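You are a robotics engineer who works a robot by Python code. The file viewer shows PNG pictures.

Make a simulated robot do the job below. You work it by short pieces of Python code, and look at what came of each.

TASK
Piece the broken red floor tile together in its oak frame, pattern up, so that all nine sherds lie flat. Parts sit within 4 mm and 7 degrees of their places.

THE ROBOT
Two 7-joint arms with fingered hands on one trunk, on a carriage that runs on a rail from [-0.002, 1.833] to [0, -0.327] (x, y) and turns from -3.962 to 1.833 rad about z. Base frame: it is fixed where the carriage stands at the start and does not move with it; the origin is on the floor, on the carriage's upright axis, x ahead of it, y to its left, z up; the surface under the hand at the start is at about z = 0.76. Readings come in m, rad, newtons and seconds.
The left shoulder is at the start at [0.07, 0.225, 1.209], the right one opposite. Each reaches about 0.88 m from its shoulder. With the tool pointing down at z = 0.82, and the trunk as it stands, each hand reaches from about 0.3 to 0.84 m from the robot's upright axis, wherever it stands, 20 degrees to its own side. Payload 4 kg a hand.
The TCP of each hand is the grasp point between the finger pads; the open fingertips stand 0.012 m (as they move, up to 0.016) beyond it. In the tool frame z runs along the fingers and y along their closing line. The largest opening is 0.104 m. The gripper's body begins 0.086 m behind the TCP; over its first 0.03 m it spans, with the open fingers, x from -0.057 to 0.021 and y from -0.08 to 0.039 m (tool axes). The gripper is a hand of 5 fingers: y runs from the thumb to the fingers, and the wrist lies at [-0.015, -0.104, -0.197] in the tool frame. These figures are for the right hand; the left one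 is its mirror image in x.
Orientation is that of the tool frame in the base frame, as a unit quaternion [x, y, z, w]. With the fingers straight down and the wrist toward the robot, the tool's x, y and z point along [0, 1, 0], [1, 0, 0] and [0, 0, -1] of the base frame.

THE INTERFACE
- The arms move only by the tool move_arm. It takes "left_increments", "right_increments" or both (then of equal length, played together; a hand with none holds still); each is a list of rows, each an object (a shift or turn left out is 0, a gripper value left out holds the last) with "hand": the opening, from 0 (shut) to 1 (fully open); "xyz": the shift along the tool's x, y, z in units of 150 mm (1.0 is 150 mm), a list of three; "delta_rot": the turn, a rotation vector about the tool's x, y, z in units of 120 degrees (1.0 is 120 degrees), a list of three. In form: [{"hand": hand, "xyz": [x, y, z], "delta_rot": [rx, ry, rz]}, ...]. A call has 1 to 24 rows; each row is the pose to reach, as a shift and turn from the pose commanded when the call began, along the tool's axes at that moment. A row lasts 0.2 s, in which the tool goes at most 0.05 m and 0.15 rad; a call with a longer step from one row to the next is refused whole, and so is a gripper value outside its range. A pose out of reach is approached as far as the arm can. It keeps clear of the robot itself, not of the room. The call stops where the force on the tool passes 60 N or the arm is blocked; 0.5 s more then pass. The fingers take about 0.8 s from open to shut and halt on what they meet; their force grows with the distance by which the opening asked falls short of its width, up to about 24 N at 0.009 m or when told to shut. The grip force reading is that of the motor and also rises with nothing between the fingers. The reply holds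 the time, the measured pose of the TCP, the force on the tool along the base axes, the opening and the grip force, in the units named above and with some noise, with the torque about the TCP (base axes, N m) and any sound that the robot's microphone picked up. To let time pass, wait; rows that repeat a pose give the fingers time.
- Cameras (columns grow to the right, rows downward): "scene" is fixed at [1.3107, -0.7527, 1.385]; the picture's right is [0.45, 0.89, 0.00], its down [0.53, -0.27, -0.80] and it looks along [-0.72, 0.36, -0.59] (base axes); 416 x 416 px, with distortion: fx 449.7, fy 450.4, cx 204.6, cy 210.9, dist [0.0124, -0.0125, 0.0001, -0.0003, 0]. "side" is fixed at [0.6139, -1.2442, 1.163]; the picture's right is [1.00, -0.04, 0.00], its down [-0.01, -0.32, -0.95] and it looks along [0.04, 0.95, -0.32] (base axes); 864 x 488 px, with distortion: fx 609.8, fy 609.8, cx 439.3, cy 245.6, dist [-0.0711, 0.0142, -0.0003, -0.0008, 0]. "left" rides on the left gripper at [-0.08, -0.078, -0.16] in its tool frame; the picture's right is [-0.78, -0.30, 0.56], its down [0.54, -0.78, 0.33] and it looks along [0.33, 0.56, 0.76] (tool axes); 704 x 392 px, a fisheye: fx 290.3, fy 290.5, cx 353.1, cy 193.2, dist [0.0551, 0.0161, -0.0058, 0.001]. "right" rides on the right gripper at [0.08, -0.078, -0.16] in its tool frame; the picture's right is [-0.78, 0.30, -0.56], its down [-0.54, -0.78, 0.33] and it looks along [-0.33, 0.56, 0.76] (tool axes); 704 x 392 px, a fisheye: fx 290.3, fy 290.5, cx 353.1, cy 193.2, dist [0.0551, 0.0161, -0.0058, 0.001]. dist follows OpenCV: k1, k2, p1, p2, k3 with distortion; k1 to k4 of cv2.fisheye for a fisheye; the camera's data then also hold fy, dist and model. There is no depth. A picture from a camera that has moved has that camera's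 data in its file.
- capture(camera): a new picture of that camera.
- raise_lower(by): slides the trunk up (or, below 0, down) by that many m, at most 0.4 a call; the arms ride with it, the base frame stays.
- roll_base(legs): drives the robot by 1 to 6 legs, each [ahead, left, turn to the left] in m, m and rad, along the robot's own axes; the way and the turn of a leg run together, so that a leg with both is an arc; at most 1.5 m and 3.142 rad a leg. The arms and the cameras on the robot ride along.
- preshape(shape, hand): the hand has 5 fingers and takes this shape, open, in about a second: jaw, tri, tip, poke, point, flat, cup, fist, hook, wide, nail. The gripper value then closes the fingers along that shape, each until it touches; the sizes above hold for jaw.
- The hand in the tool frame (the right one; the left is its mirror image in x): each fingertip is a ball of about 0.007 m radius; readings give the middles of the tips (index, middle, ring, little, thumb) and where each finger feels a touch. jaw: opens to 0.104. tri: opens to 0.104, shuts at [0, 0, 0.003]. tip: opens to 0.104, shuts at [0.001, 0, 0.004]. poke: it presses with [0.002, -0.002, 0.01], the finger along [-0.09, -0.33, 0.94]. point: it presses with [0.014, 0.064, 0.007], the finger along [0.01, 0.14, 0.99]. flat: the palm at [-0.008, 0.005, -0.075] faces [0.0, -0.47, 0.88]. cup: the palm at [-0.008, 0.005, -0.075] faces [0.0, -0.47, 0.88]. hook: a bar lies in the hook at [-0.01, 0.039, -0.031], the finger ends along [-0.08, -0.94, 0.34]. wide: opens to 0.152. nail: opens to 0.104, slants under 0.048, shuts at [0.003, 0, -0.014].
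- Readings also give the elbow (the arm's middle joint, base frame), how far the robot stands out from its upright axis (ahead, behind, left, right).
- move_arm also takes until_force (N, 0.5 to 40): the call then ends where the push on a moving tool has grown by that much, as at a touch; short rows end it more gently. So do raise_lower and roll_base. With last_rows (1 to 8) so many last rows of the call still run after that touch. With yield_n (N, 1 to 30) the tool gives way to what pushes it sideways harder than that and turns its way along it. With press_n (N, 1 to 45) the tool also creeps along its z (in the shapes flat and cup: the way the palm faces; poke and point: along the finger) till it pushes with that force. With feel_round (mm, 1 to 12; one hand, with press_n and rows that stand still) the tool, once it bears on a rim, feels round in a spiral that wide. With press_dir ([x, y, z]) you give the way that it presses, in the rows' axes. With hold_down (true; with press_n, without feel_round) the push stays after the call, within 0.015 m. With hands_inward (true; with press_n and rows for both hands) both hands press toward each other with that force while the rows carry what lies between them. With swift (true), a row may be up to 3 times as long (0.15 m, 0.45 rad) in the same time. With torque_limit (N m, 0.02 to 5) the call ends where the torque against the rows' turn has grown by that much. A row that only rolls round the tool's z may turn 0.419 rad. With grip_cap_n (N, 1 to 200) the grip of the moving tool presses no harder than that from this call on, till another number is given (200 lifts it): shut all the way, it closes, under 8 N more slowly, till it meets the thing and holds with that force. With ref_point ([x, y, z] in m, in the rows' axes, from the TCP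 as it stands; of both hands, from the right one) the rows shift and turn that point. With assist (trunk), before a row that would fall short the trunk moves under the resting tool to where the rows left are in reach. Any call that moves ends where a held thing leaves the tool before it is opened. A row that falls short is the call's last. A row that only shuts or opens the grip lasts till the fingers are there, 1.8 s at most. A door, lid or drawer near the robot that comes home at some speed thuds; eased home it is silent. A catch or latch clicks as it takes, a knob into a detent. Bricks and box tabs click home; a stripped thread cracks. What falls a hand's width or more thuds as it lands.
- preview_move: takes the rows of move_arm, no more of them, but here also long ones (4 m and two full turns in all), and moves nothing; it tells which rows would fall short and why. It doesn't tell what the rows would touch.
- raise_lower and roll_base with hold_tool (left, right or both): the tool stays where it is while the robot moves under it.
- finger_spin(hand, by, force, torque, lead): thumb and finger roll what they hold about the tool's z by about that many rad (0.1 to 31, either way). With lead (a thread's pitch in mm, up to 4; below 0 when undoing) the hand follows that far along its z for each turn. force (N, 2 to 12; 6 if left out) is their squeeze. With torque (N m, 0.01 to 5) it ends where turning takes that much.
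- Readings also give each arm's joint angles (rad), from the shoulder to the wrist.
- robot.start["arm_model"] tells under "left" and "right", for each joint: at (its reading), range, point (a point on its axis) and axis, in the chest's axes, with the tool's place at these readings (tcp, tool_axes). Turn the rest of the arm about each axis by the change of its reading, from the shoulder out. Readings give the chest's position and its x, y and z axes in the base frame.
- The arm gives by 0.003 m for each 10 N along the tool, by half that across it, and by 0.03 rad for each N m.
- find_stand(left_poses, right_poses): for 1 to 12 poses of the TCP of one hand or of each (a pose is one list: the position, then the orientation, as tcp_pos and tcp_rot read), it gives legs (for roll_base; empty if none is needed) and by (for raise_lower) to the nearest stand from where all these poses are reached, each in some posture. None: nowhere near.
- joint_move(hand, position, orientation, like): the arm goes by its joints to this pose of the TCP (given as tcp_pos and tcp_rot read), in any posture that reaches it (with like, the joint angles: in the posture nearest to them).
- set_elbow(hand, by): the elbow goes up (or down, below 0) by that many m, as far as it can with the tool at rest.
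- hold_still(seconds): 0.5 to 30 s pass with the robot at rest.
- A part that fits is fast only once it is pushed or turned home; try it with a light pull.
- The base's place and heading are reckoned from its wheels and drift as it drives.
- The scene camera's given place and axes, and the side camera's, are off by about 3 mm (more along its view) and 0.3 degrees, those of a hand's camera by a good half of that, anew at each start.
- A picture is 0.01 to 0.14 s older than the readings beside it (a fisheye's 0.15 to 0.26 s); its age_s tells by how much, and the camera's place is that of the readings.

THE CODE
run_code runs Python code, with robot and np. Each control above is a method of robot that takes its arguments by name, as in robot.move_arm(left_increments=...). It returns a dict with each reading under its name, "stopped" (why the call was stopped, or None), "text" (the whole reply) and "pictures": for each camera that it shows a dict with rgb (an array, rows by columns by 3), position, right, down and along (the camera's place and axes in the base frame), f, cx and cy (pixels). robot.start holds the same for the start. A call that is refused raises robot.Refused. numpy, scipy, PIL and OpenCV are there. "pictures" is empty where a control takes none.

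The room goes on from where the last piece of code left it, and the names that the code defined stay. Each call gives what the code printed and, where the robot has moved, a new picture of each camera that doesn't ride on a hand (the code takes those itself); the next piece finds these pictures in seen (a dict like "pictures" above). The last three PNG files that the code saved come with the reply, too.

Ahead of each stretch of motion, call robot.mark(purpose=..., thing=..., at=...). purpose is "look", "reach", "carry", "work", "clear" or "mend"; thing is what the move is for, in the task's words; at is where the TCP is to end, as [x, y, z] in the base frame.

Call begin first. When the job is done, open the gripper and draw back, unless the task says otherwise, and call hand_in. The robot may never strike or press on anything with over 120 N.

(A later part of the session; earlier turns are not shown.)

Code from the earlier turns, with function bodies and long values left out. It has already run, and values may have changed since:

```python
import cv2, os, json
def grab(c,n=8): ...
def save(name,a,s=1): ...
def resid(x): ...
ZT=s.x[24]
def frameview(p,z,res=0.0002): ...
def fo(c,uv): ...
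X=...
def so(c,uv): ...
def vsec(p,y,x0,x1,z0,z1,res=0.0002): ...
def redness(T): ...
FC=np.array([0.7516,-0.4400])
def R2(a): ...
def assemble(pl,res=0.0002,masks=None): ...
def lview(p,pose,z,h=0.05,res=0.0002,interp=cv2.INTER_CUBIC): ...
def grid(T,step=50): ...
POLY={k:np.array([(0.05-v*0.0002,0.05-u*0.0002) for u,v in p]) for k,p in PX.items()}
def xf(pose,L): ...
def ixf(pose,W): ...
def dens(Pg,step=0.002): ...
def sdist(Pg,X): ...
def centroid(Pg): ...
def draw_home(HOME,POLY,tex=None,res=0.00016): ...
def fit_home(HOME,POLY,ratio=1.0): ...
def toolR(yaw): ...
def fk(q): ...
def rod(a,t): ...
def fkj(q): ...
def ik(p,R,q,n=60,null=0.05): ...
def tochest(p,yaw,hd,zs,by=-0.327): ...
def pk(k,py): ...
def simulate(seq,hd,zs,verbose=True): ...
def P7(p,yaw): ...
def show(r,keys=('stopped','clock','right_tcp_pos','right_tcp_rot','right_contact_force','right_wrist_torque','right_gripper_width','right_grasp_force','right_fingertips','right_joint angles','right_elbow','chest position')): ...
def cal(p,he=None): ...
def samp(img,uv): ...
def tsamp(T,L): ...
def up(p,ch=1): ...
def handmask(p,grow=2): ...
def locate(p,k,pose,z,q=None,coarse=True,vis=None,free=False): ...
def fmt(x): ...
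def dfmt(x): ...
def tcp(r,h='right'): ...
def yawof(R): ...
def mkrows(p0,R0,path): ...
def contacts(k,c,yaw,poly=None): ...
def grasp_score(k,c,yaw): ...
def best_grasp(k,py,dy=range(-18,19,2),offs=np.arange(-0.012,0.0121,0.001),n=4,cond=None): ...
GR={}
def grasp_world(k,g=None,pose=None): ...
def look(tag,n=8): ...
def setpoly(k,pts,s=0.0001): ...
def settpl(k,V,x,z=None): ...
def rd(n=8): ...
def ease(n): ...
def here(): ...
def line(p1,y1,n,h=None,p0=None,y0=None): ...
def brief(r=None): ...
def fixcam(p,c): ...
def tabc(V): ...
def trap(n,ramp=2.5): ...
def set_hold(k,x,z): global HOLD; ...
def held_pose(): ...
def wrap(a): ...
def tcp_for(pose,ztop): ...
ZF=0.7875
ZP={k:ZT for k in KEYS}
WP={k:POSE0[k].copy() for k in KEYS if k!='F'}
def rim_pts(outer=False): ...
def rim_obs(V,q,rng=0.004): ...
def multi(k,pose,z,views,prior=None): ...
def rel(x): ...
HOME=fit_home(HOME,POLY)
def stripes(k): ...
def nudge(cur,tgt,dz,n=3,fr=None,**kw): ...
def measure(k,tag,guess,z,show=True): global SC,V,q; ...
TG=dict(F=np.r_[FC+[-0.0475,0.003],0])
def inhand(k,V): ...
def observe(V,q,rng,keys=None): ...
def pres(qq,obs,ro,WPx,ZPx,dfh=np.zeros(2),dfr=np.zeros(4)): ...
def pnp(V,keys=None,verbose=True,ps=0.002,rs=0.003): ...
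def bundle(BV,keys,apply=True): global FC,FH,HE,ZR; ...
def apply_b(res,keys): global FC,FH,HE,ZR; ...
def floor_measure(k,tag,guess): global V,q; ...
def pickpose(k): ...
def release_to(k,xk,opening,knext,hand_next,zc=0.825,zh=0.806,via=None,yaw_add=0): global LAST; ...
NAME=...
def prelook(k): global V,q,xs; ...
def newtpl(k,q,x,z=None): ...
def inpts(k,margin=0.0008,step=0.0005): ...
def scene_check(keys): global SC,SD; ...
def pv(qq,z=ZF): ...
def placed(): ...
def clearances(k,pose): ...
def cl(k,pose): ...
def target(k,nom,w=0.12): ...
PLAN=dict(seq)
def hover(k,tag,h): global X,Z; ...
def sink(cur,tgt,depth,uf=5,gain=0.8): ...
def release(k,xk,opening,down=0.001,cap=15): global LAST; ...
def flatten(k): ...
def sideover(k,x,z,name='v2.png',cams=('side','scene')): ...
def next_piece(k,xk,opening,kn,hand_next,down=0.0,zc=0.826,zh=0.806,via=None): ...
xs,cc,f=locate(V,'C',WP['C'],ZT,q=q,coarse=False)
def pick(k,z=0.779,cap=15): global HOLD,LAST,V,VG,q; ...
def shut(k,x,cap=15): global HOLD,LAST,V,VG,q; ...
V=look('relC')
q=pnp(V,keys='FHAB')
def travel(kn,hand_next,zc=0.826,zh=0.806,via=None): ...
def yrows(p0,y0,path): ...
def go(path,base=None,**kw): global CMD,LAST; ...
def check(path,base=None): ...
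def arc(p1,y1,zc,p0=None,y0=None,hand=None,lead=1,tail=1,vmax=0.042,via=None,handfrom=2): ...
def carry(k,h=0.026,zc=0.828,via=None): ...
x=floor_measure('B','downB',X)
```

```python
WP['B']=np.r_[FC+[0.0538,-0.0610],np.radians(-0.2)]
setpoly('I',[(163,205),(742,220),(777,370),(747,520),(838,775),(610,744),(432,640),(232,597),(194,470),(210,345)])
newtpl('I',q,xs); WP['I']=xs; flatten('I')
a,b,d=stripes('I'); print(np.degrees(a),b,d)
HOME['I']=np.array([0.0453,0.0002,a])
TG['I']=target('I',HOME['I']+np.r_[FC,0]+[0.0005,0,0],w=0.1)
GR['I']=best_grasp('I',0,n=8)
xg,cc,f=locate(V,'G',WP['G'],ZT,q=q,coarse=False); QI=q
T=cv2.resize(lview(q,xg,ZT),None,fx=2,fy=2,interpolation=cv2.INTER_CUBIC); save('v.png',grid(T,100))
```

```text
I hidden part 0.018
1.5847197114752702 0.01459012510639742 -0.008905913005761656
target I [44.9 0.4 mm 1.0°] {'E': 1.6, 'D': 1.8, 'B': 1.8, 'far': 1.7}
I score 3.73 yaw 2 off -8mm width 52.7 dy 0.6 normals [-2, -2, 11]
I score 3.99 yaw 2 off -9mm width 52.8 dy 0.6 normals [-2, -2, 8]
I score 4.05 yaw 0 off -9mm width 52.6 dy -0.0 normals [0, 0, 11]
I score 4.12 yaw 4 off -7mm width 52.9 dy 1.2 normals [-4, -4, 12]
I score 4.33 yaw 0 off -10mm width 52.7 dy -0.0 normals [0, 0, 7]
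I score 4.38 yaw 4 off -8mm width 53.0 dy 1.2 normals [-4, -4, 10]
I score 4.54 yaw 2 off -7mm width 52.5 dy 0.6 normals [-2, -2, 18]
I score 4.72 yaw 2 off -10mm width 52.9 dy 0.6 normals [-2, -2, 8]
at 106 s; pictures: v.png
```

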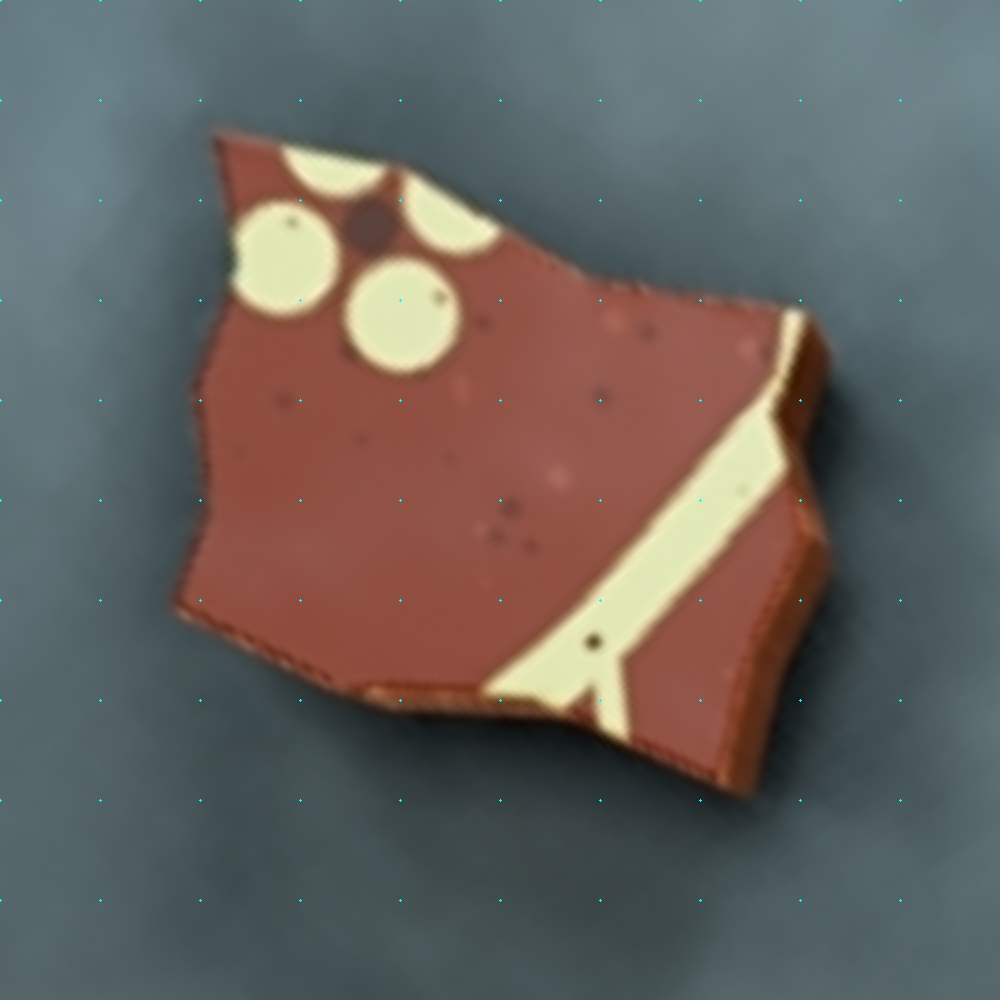

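```python
setpoly('G',[(213,129),(400,163),(580,275),(806,309),(778,412),(808,530),(758,635),(726,783),(540,697),(345,685),(173,604),(208,505),(194,390),(234,265)])
newtpl('G',QI,xg); flatten('G'); WP['G']=xg
TG['I']=np.r_[FC+[0.0455,0.0003],np.radians(1.4)]; print(cl('I',TG['I']))
GR['I']=best_grasp('I',0,dy=[1],offs=[-0.0085],n=1)
if pick('I',z=0.7796,cap=18):
    if carry('I',h=0.025): hover('I','hovI',0.025); sideover('I',X,Z)
```

```text
G hidden part 0.0
{'E': 1.6, 'D': 1.3, 'B': 1.9, 'far': 1.3}
I score 3.81 yaw 1 off -8mm width 52.7 dy 0.3 normals [-1, -1, 11]
offset [0.2 1.3 0.3]
stop None t 107.1 tcp [ 0.5539 -0.6679  0.7783] yaw -96.0 tilt [ 0.1 -0.3] F [-0.3, 0.1, 0.5] w 0.0673 g 0.0
   tips [[0.0093, 0.0396, 0.0044], [-0.0095, 0.0406, 0.0041], [-0.0004, -0.0408, 0.0026]] q [1.276, 1.73, -1.88, 1.925, 1.049, -1.56, 2.663] {}
seen [1.88 1.03 mm 0.01°] 0.944 0.96 cz by size 172.9 by reading 159.4
stop None t 108.6 tcp [ 0.5539 -0.6679  0.7779] yaw -96.0 tilt [ 0.1 -0.2] F [0.4, -0.1, 0.3] w 0.0437 g 18.2
   tips [[0.0097, 0.0284, 0.0038], [-0.0087, 0.0292, 0.004], [0.0003, -0.0306, 0.0029]] q [1.276, 1.73, -1.881, 1.925, 1.049, -1.559, 2.663] {'right_touch': [[0.0082, 0.0235, 0.0038], [-0.0091, 0.0237, 0.0034], None, None, [-0.0026, -0.0253, 0.0039]]}
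gripI pnp d [-0.9  0.7 -0.2] [ 0.01  0.01 -0.02] pieces {'G': 0.04} rim {}
gripped [-2.27 3.95 mm 5.63°] 0.928 0.91 cz pnp/size/reading [158.9 169.  159.1] tilt 5.8 15.5
16 rows, max step 0.029 m 0.137 rad; every row is in reach
stop None t 112.2 tcp [ 0.8019 -0.4447  0.8097] yaw -4.9 tilt [-0.1 -0.1] F [-0.5, -0.2, -1.2] w 0.0421 g 17.6
   tips [[0.0083, 0.0266, 0.0041], [-0.0087, 0.0292, 0.004], [0.0003, -0.0306, 0.0029]] q [1.333, 1.279, -1.702, 1.428, 0.902, -0.876, 1.225] {'right_touch': [[0.0078, 0.0225, 0.004], [-0.0088, 0.0234, 0.0042], None, None, [-0.0023, -0.0267, 0.0032]]}
hovI pnp d [-1.1  0.6  0.5] [-0.02  0.   -0.11] pieces {'F': 0.05, 'H': 0.19, 'E': 0.16, 'C': 0.13, 'D': 0.11} rim {(0, 1): (1, 0.28), (1, 1): (3, 1.34)}
rigid [44.7 0.9 mm 2.0°] z 25.0 tilt 0.0 0.0 0.977 0.9 (expected z 25.0)
hand only [44.6 0.9 mm 2.3°] z 25.2 tilt 0.6 0.5
hand+scene [44.8 0.9 mm 2.7°] z 24.8 tilt 0.6 1.3
   F [-47.7 3.0 mm -0.3°] vs map [-0.01 -0.06 mm -0.03°] 0.98 0.49
   H [-45.2 58.1 mm 1.5°] vs map [0.08 -0.17 mm -0.12°] 0.99 0.86
   A [-47.7 -59.0 mm 0.4°] vs map [-0.14 0.07 mm -0.13°] 0.99 0.32
   E [49.7 58.8 mm 0.3°] vs map [-0.15 -0.07 mm 0.17°] 0.95 1.0
   C [0.1 58.2 mm -1.2°] vs map [0.08 0.02 mm 0.22°] 0.99 1.0
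   D [0.1 -62.7 mm -2.3°] vs map [-0.12 0.05 mm 0.23°] 0.99 0.8
to go [0.76 -0.59 mm -0.62°] {'E': 0.7, 'D': 1.7, 'B': 2.5, 'far': 1.9}
at 112 s; pictures: scene, side, right.png, v.png, v2.png
```

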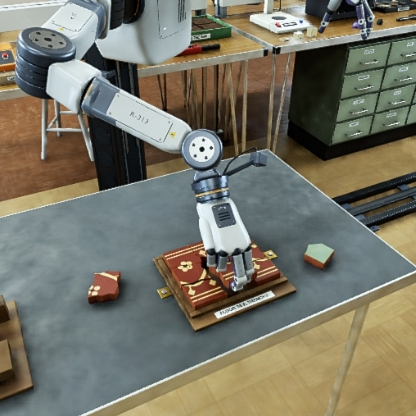

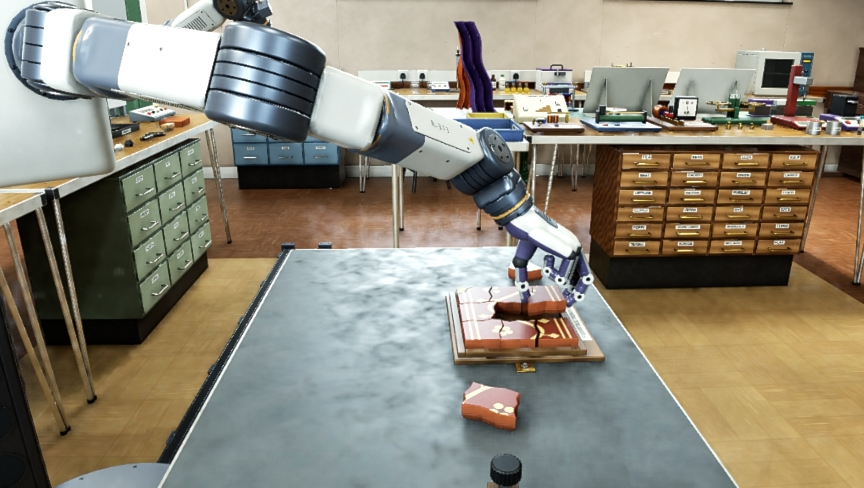

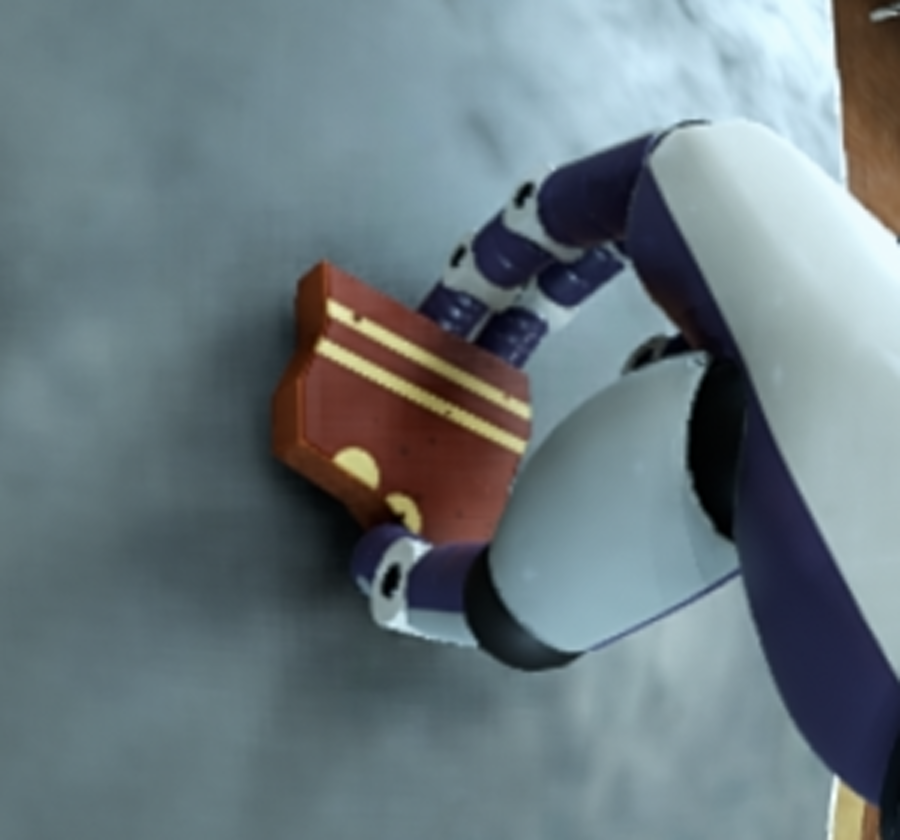

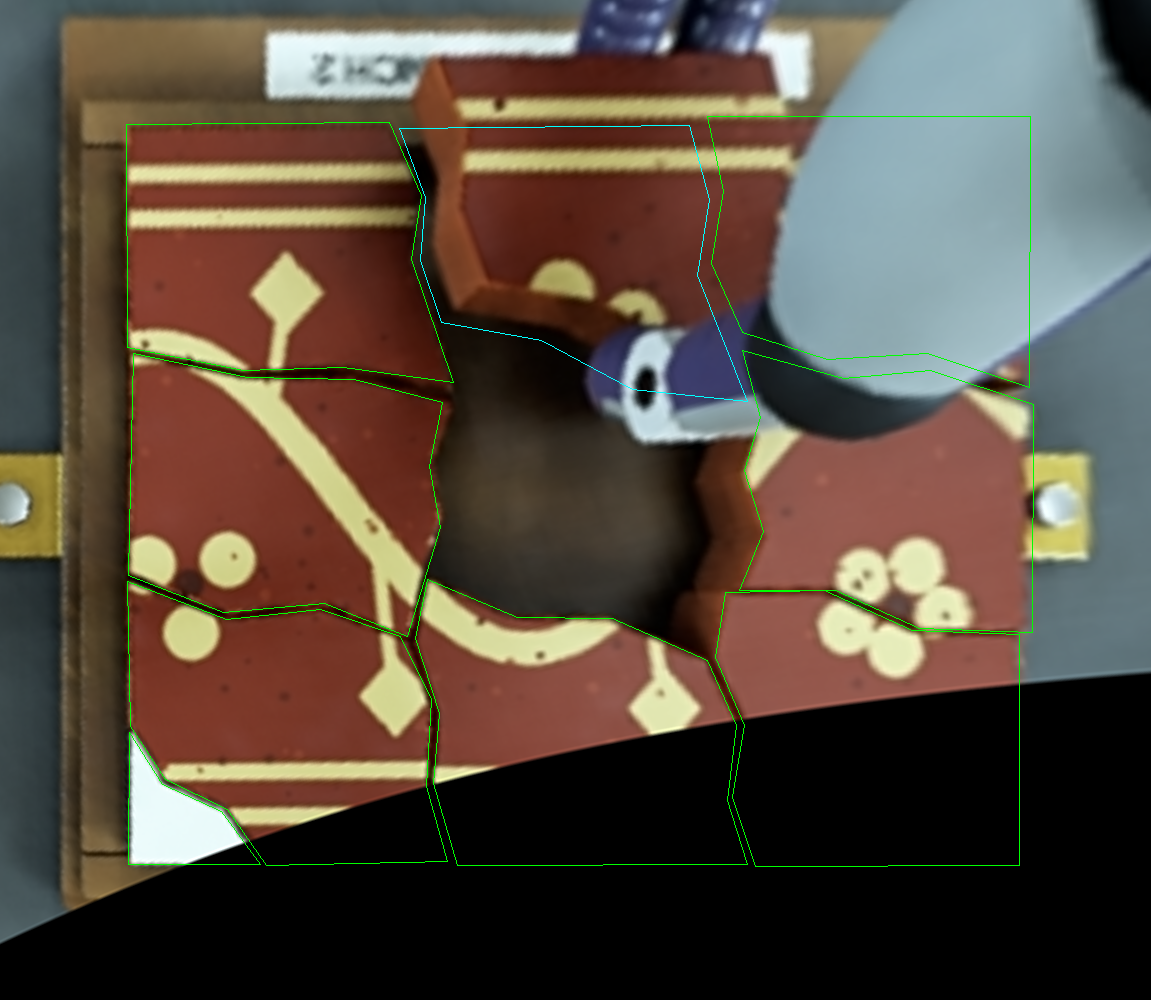

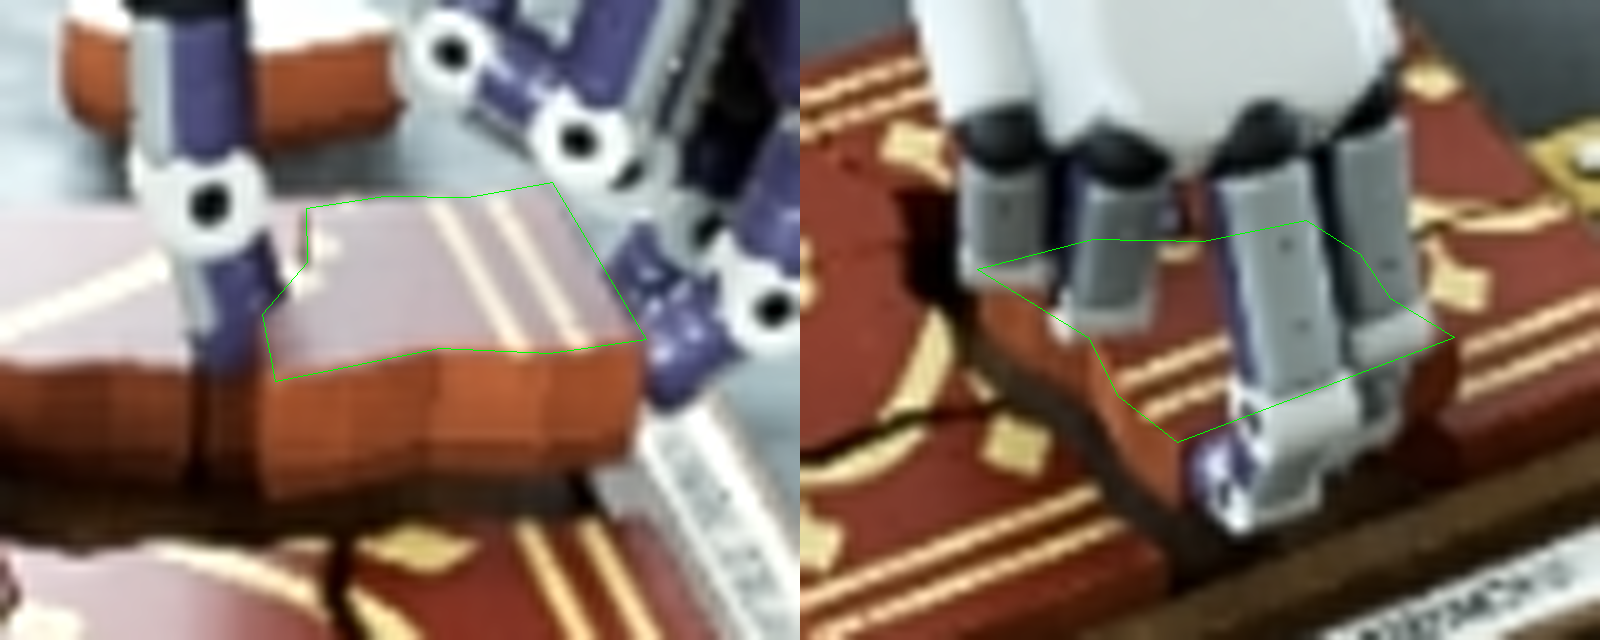

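```python
sink(np.r_[FC+[0.0447,0.0009],np.radians(2.2)],np.r_[FC+[0.0455,0.0002],np.radians(1.4)],0.0245,uf=6,gain=1.0)
hover('I','downI',0); x=floor_measure('I','downI',X); print(cl('I',x)); sideover('I',X,Z)
```

```text
stop None t 113.9 tcp [ 0.8016 -0.4469  0.787 ] yaw -5.8 tilt [ 0.1 -0.1] F [0.2, -0.3, 1.3] w 0.042 g 17.6
   tips [[0.0083, 0.0266, 0.0041], [-0.0087, 0.0292, 0.004], [0.0003, -0.0306, 0.0029]] q [1.365, 1.251, -1.801, 1.396, 0.887, -0.827, 1.293] {'right_touch': [[0.0093, 0.0237, 0.0042], [-0.0105, 0.0245, 0.0046], None, None, [-0.002, -0.0261, 0.0026]]}
   sank 22.7 [-0.05, -0.08, 0.03]
downI pnp d [-0.8  0.4 -0.2] [-0.01  0.   -0.02] pieces {'H': 0.16, 'E': 0.07, 'C': 0.13, 'D': 0.1} rim {}
rigid [45.5 0.7 mm 1.2°] z 0.9 tilt 0.0 0.0 0.976 0.91 (expected z 0.0)
hand only [45.3 0.8 mm 1.6°] z 1.2 tilt 1.0 0.9
hand+scene [45.1 1.1 mm 1.8°] z 1.5 tilt 0.7 1.3
   F [-47.7 3.1 mm -0.4°] vs map [-0.03 0.05 mm -0.15°] 0.98 0.35
   H [-45.3 58.2 mm 1.4°] vs map [-0.01 -0.11 mm -0.16°] 0.99 0.72
   E [49.8 58.9 mm 0.2°] vs map [0.00 -0.03 mm 0.12°] 0.99 1.0
   C [0.0 58.3 mm -1.2°] vs map [0.05 0.05 mm 0.17°] 0.98 1.0
   D [0.1 -62.7 mm -2.4°] vs map [-0.07 0.06 mm 0.13°] 0.99 0.82
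to go [-0.04 -0.36 mm 0.20°] {'E': 1.3, 'D': 1.7, 'B': 2.2, 'far': 1.2}
downI pnp d [-0.8  0.4 -0.2] [-0.01  0.   -0.02] pieces {'H': 0.16, 'E': 0.07, 'C': 0.13, 'D': 0.1} rim {}
I at floor height [46.0 0.3 mm 1.2°] 0.974 0.91 | free [45.5 0.6 mm 1.9°] z 0.6 tilt 1.3 1.3
{'E': 1.6, 'D': 1.3, 'B': 1.9, 'far': 0.8}
at 114 s; pictures: scene, side, v.png, v2.png
```

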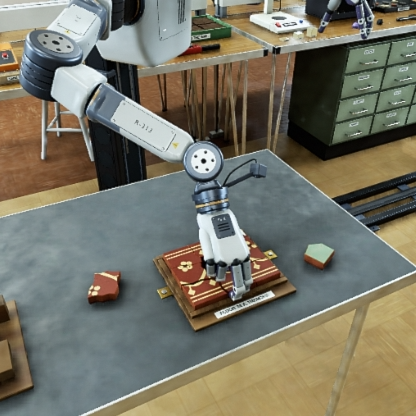

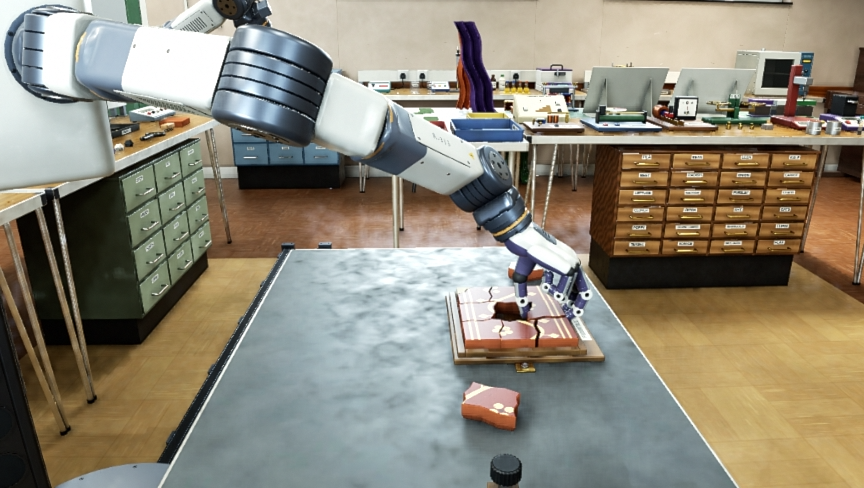

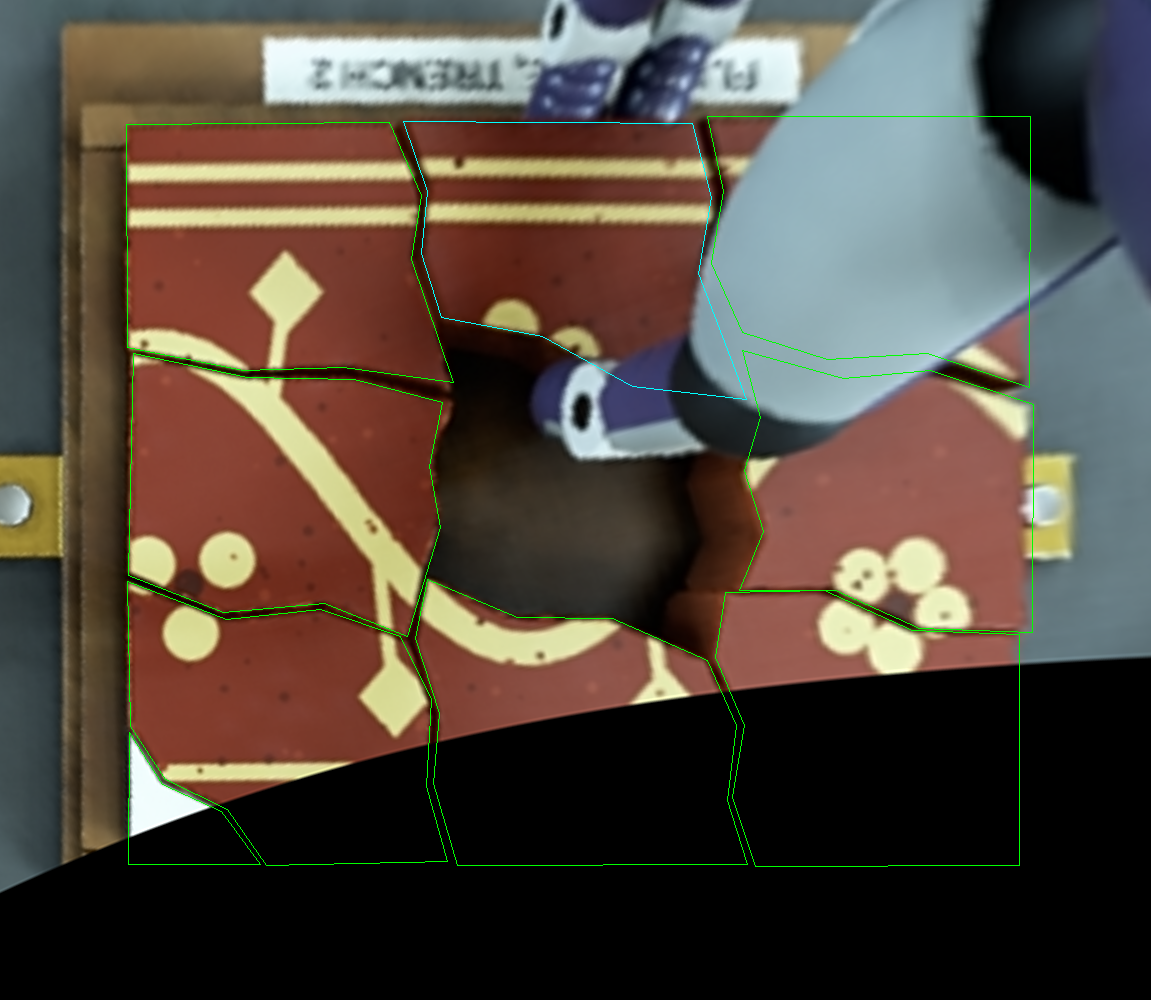

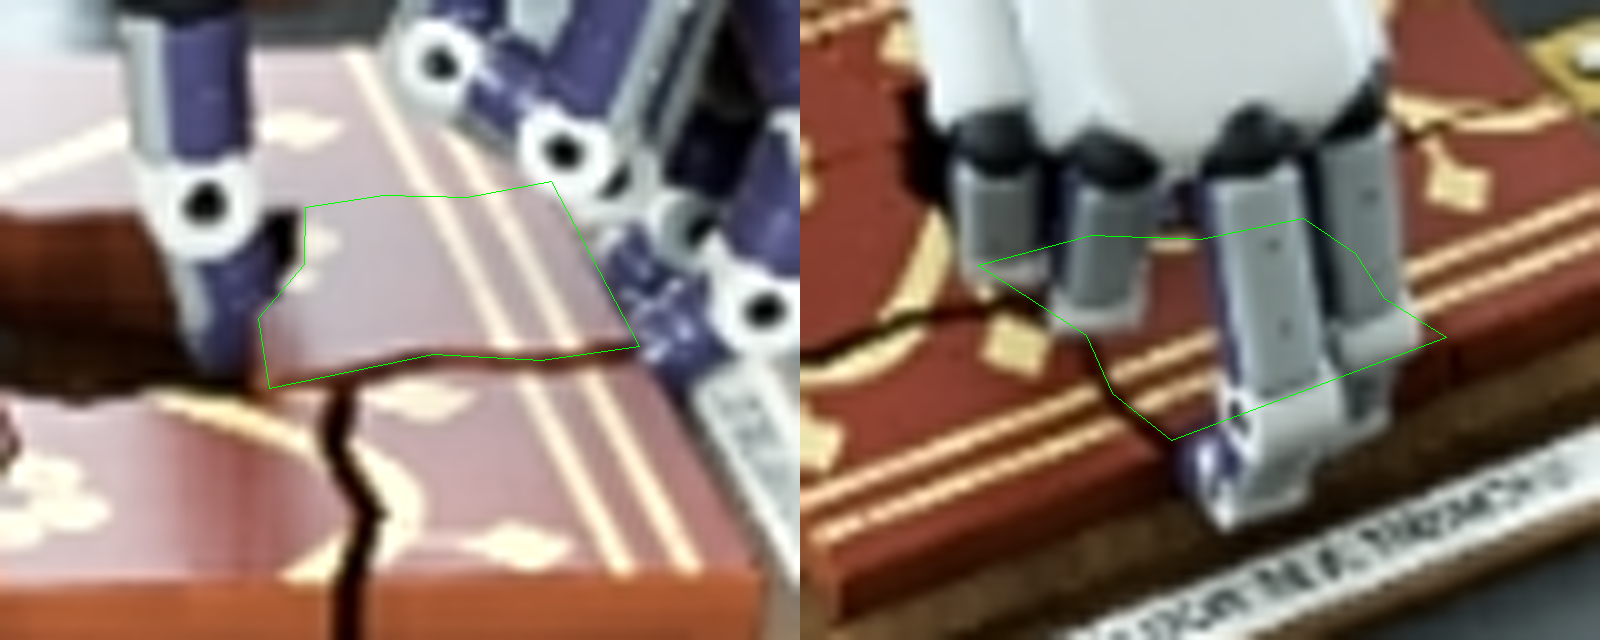

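```python
p,y=here(); WP['I']=np.r_[FC+[0.0455,0.0006],np.radians(1.4)]; ZP['I']=ZF
robot.mark(purpose='clear',thing=NAME['I'],at=[float(p[0]),float(p[1]),0.828])
LAST=robot.move_arm(right_increments=[{'hand':0.0},{'hand':0.57}],grip_cap_n=4); brief()
V=look('relI'); q=pnp(V,keys='FHAECD'); SC=fixcam(grab('scene',8),'scene')
x,cc,f=locate(V,'I',WP['I'],ZF,q=q,coarse=0.002); print(rel(x),cc,rel(multi('I',x,ZF,[(V,q,1,0)])))
WP['I']=x
for k,xk in dict(D=(0.1,-62.7,-2.4),C=(0.05,58.25,-1.25),E=(49.8,58.9,0.2),H=(-45.3,58.2,1.5),A=(-47.7,-59.1,0.45)).items(): WP[k]=np.r_[FC+np.array(xk[:2])/1e3,np.radians(xk[2])]
HOME['G']=np.array([-0.0022,-0.0028,0.008])
TG['G']=target('G',HOME['G']+np.r_[FC,0],w=0.02)
HOME['G']=TG['G']-np.r_[FC,0]
for py in (90,0): best_grasp('G',py,n=4,dy=range(-30,31,2))
save('v.png',frameview(q,ZF))
```

```text
stop None t 115.4 tcp [ 0.802  -0.446   0.7874] yaw -5.8 tilt [0. 0.] F [0.5, -0.4, 0.7] w 0.0596 g 0.0
   tips [[0.0086, 0.037, 0.004], [-0.0092, 0.0379, 0.0039], [0.0001, -0.0382, 0.0032]] q [1.363, 1.251, -1.803, 1.396, 0.89, -0.826, 1.292] {}
relI pnp d [-0.1  0.5 -1. ] [ 0.03 -0.01  0.02] pieces {'H': 0.15, 'E': 0.07, 'C': 0.15, 'D': 0.14} rim {(1, -1): (1, 0.27)}
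[44.1 0.8 mm 0.9°] 0.9798420161261963 [44.1 0.7 mm 1.1°] z -0.2 tilt 0.5 0.3
target G [-4.5 -3.4 mm 0.8°] {'F': 1.0, 'A': 0.7, 'E': 0.6, 'C': 0.9, 'D': 1.9, 'I': 0.6}
G score 1.94 yaw 86 off 5mm width 62.1 dy -0.5 normals [-15, 5, -2]
G score 2.25 yaw 90 off -4mm width 57.3 dy 0.2 normals [-4, -17, -4]
G score 2.53 yaw 86 off 6mm width 62.1 dy -0.0 normals [-15, 10, 6]
G score 2.68 yaw 88 off -5mm width 57.2 dy 0.6 normals [10, -15, -9]
G score 1.66 yaw -24 off 4mm width 48.6 dy 0.3 normals [-7, 16, -2]
G score 1.84 yaw -24 off 3mm width 48.6 dy -0.1 normals [-7, 16, -9]
G score 2.22 yaw -26 off 4mm width 48.7 dy -0.7 normals [-5, 18, -2]
G score 2.27 yaw -24 off 5mm width 48.5 dy 0.7 normals [-7, 16, 0]
at 115 s; pictures: scene, side, v.png
```

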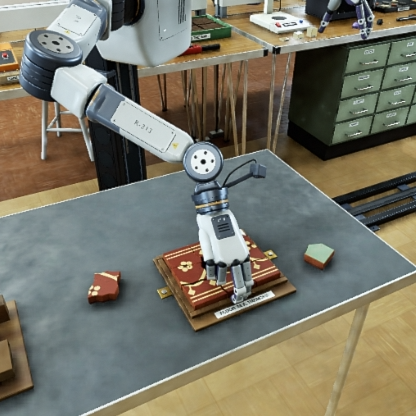

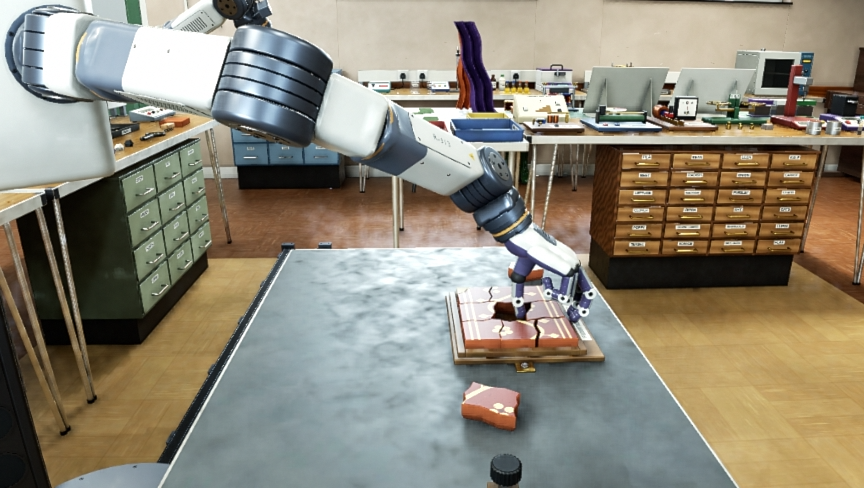

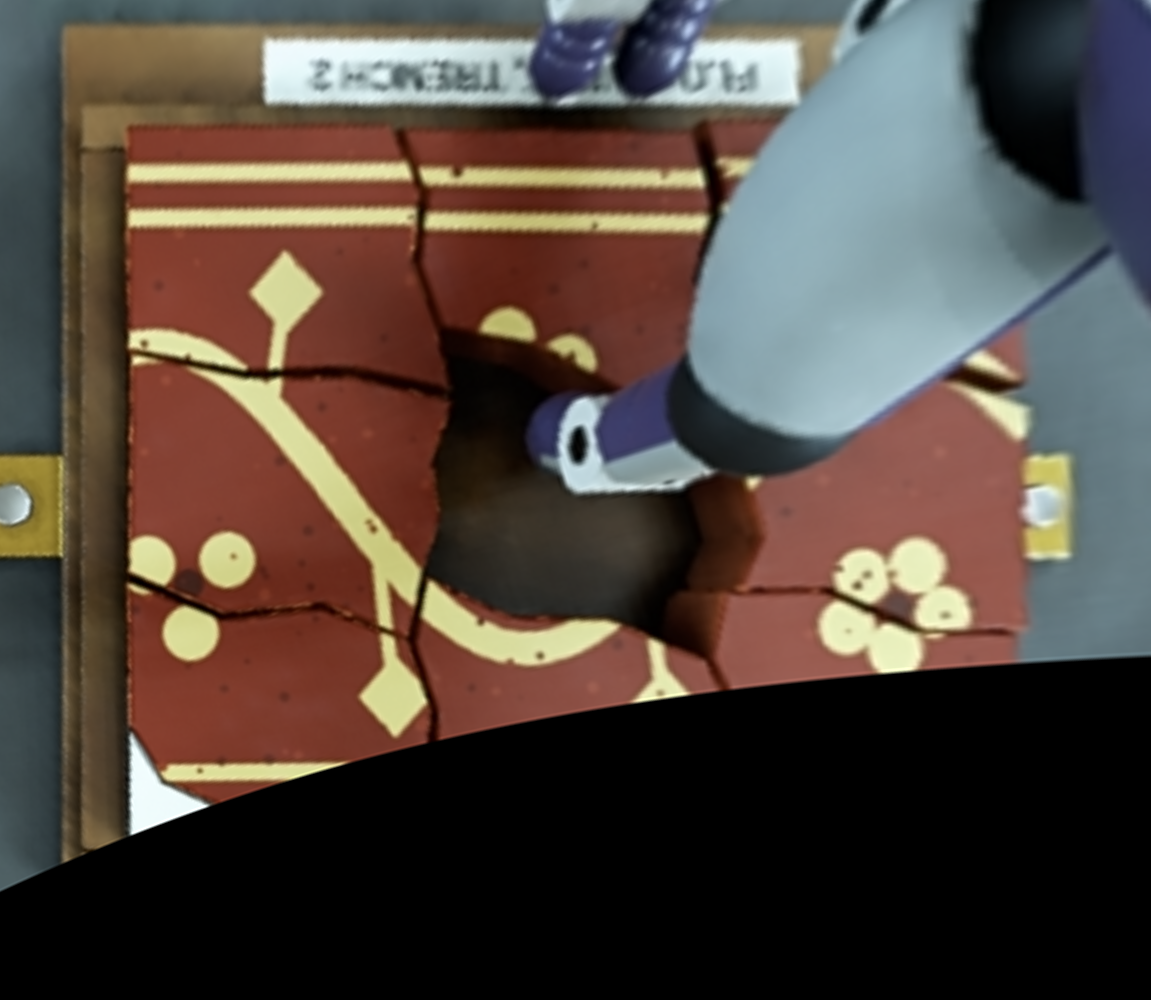

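```python
r=best_grasp('G',90,n=8)
print(here())
print(np.round(POLY['G']*1e3,1).tolist())
```

```text
G score 1.94 yaw 86 off 5mm width 62.1 dy -0.5 normals [-15, 5, -2]
G score 2.25 yaw 90 off -4mm width 57.3 dy 0.2 normals [-4, -17, -4]
G score 2.53 yaw 86 off 6mm width 62.1 dy -0.0 normals [-15, 10, 6]
G score 2.68 yaw 88 off -5mm width 57.2 dy 0.6 normals [10, -15, -9]
G score 2.82 yaw 86 off 4mm width 61.9 dy -0.7 normals [-15, -3, -10]
G score 2.84 yaw 90 off -5mm width 57.3 dy 0.7 normals [7, -17, 9]
G score 3.11 yaw 88 off -6mm width 57.1 dy 1.0 normals [10, -15, 3]
G score 3.16 yaw 88 off 5mm width 62.0 dy 0.7 normals [-17, 9, -11]
(array([ 0.802 , -0.446 ,  0.7874]), np.float64(-0.10041094977628144))
[[37.1, 28.7], [33.7, 10.0], [22.5, -8.0], [19.1, -30.6], [8.8, -27.8], [-3.0, -30.8], [-13.5, -25.8], [-28.3, -22.6], [-19.7, -4.0], [-18.5, 15.5], [-10.4, 32.7], [-0.5, 29.2], [11.0, 30.6], [23.5, 26.6]]
at 115 s; pictures: none, as the robot has not moved
```

```python
GR['G']=r
print(pickpose('G'))
if travel('G',0.76):
    prelook('G')
    scene_check('FHAECDBI')
```

```text
(array([ 0.69525681, -0.64958787]), np.float64(-0.25742140473426467))
12 rows, max step 0.041 m 0.028 rad; every row is in reach
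stop None t 118.0 tcp [ 0.6953 -0.6499  0.805 ] yaw -14.5 tilt [-0.2  0.1] F [-0.4, 0.2, 0.3] w 0.077 g 0.1
   tips [[0.0093, 0.0459, 0.0043], [-0.0087, 0.0471, 0.0045], [0.0005, -0.0482, 0.0033]] q [1.276, 1.808, -1.798, 1.724, 0.841, -0.714, 1.283] {}
preG pnp d [0.1 2.4 1.7] [ 0.01  0.03 -0.04] pieces {'G': 0.2, 'F': 0.16, 'A': 0.16, 'D': 0.23, 'B': 0.15, 'I': 0.16} rim {(0, 1): (2, -0.36), (0, -1): (14, 0.5), (1, -1): (9, -0.32)}
G [0.6950 -0.6503 -99.7°] [0.09 0.21 mm 0.21°] 0.988 0.99
scene F [-47.7 3.4 mm -0.2°] vs map [-0.00 0.33 mm 0.01°] 0.97 0.98
scene H [-45.4 58.6 mm 1.8°] vs map [-0.11 0.45 mm 0.27°] 0.96 0.95
scene A [-47.7 -58.9 mm 0.4°] vs map [0.00 0.24 mm -0.03°] 0.96 0.98
scene E [49.8 59.3 mm 0.1°] vs map [0.02 0.37 mm -0.07°] 0.98 1.0
scene C [0.1 58.5 mm -1.6°] vs map [0.04 0.30 mm -0.33°] 0.98 1.0
scene D [0.1 -62.7 mm -2.5°] vs map [0.00 -0.03 mm -0.09°] 0.99 1.0
scene B [53.9 -60.7 mm -0.2°] vs map [0.08 0.30 mm -0.02°] 0.99 1.0
scene I [44.3 1.0 mm 1.0°] vs map [0.20 0.18 mm 0.07°] 0.98 1.0
at 118 s; pictures: scene, side, v.png, v2.png, right.png
```

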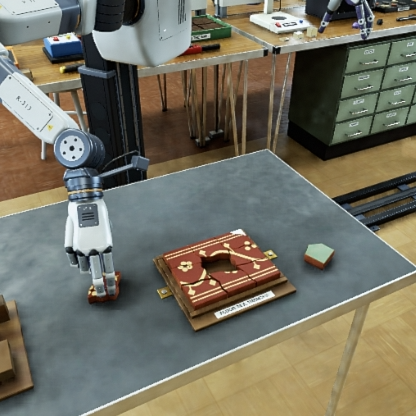

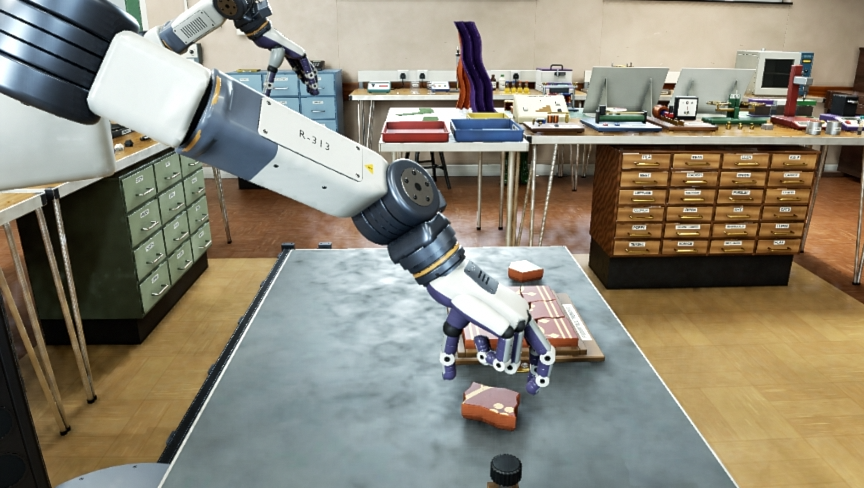

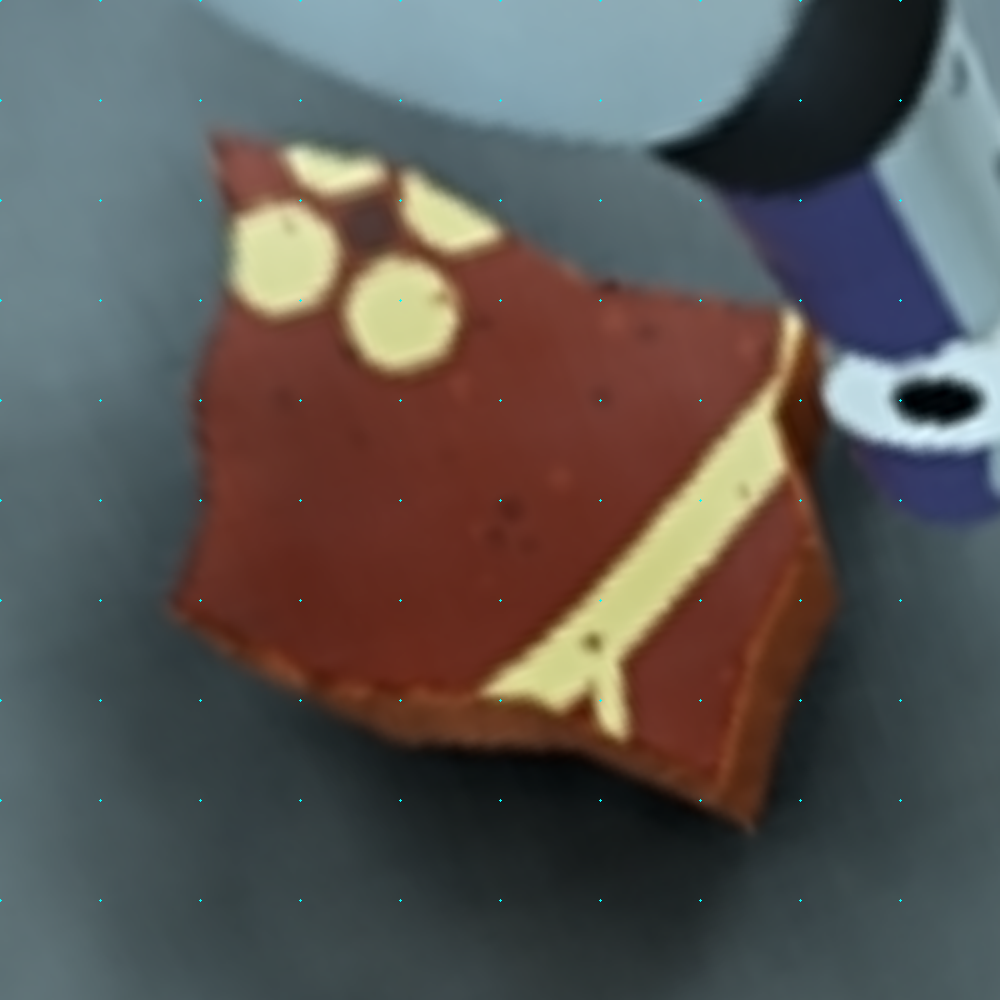

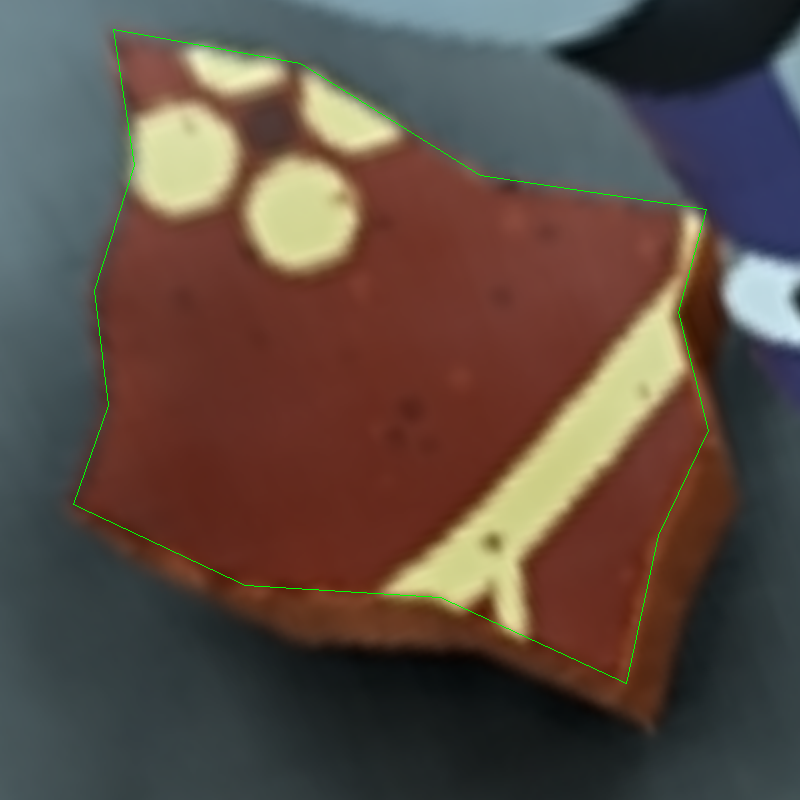

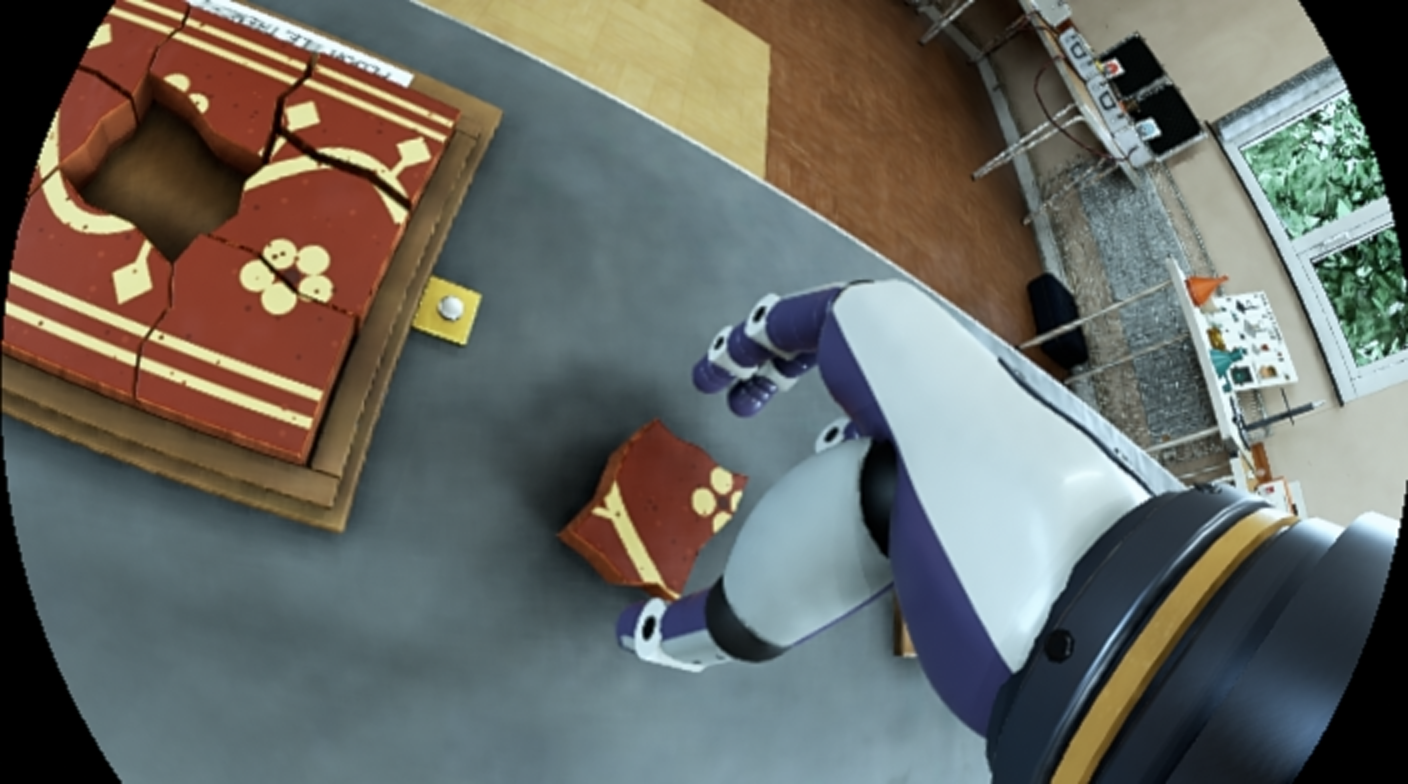

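```python
WP['G']=xs
ok=pick('G',z=0.7798)
print(ok,HOLD)
```

```text
offset [-0.1  2.4  1.6]
stop None t 119.1 tcp [ 0.6939 -0.6498  0.7782] yaw -14.7 tilt [-0.3 -0. ] F [0.2, -0.5, -0.1] w 0.077 g 0.1
   tips [[0.0093, 0.0459, 0.0043], [-0.0087, 0.0471, 0.0045], [0.0005, -0.0482, 0.0033]] q [1.253, 1.765, -1.857, 1.686, 0.773, -0.656, 1.377] {}
seen [0.71 -0.33 mm 0.03°] 0.985 0.88 cz by size 160.9 by reading 159.1
stop None t 120.9 tcp [ 0.694  -0.65    0.7782] yaw -14.7 tilt [-0.3 -0. ] F [-0.2, 0.1, 0.2] w 0.0549 g 14.8
   tips [[0.0092, 0.0356, 0.0044], [-0.0079, 0.0371, 0.0037], [-0.0004, -0.0353, 0.0028]] q [1.253, 1.765, -1.857, 1.686, 0.773, -0.656, 1.377] {'right_touch': [[0.0103, 0.0313, 0.0037], [-0.0094, 0.0325, 0.0041], None, None, [-0.0012, -0.0311, 0.0034]]}
gripG pnp d [-1.   1.9 -0.3] [ 0.03 -0.   -0.  ] pieces {'F': 0.27, 'A': 0.28, 'D': 0.21, 'B': 0.22, 'I': 0.1} rim {(0, -1): (14, 0.28), (1, -1): (13, -0.32)}
gripped [0.90 -1.73 mm 1.34°] 0.984 0.84 cz pnp/size/reading [158.8 161.2 159.1] tilt 0.3 0.9
True {'k': 'G', 'xy': array([-0.00086229, -0.00120138]), 'a': np.float64(-1.4609659790218557), 'dz': np.float64(0.0013704330546459031), 'cz': 0.15905992801525082}
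at 121 s; pictures: scene, side, right.png
```

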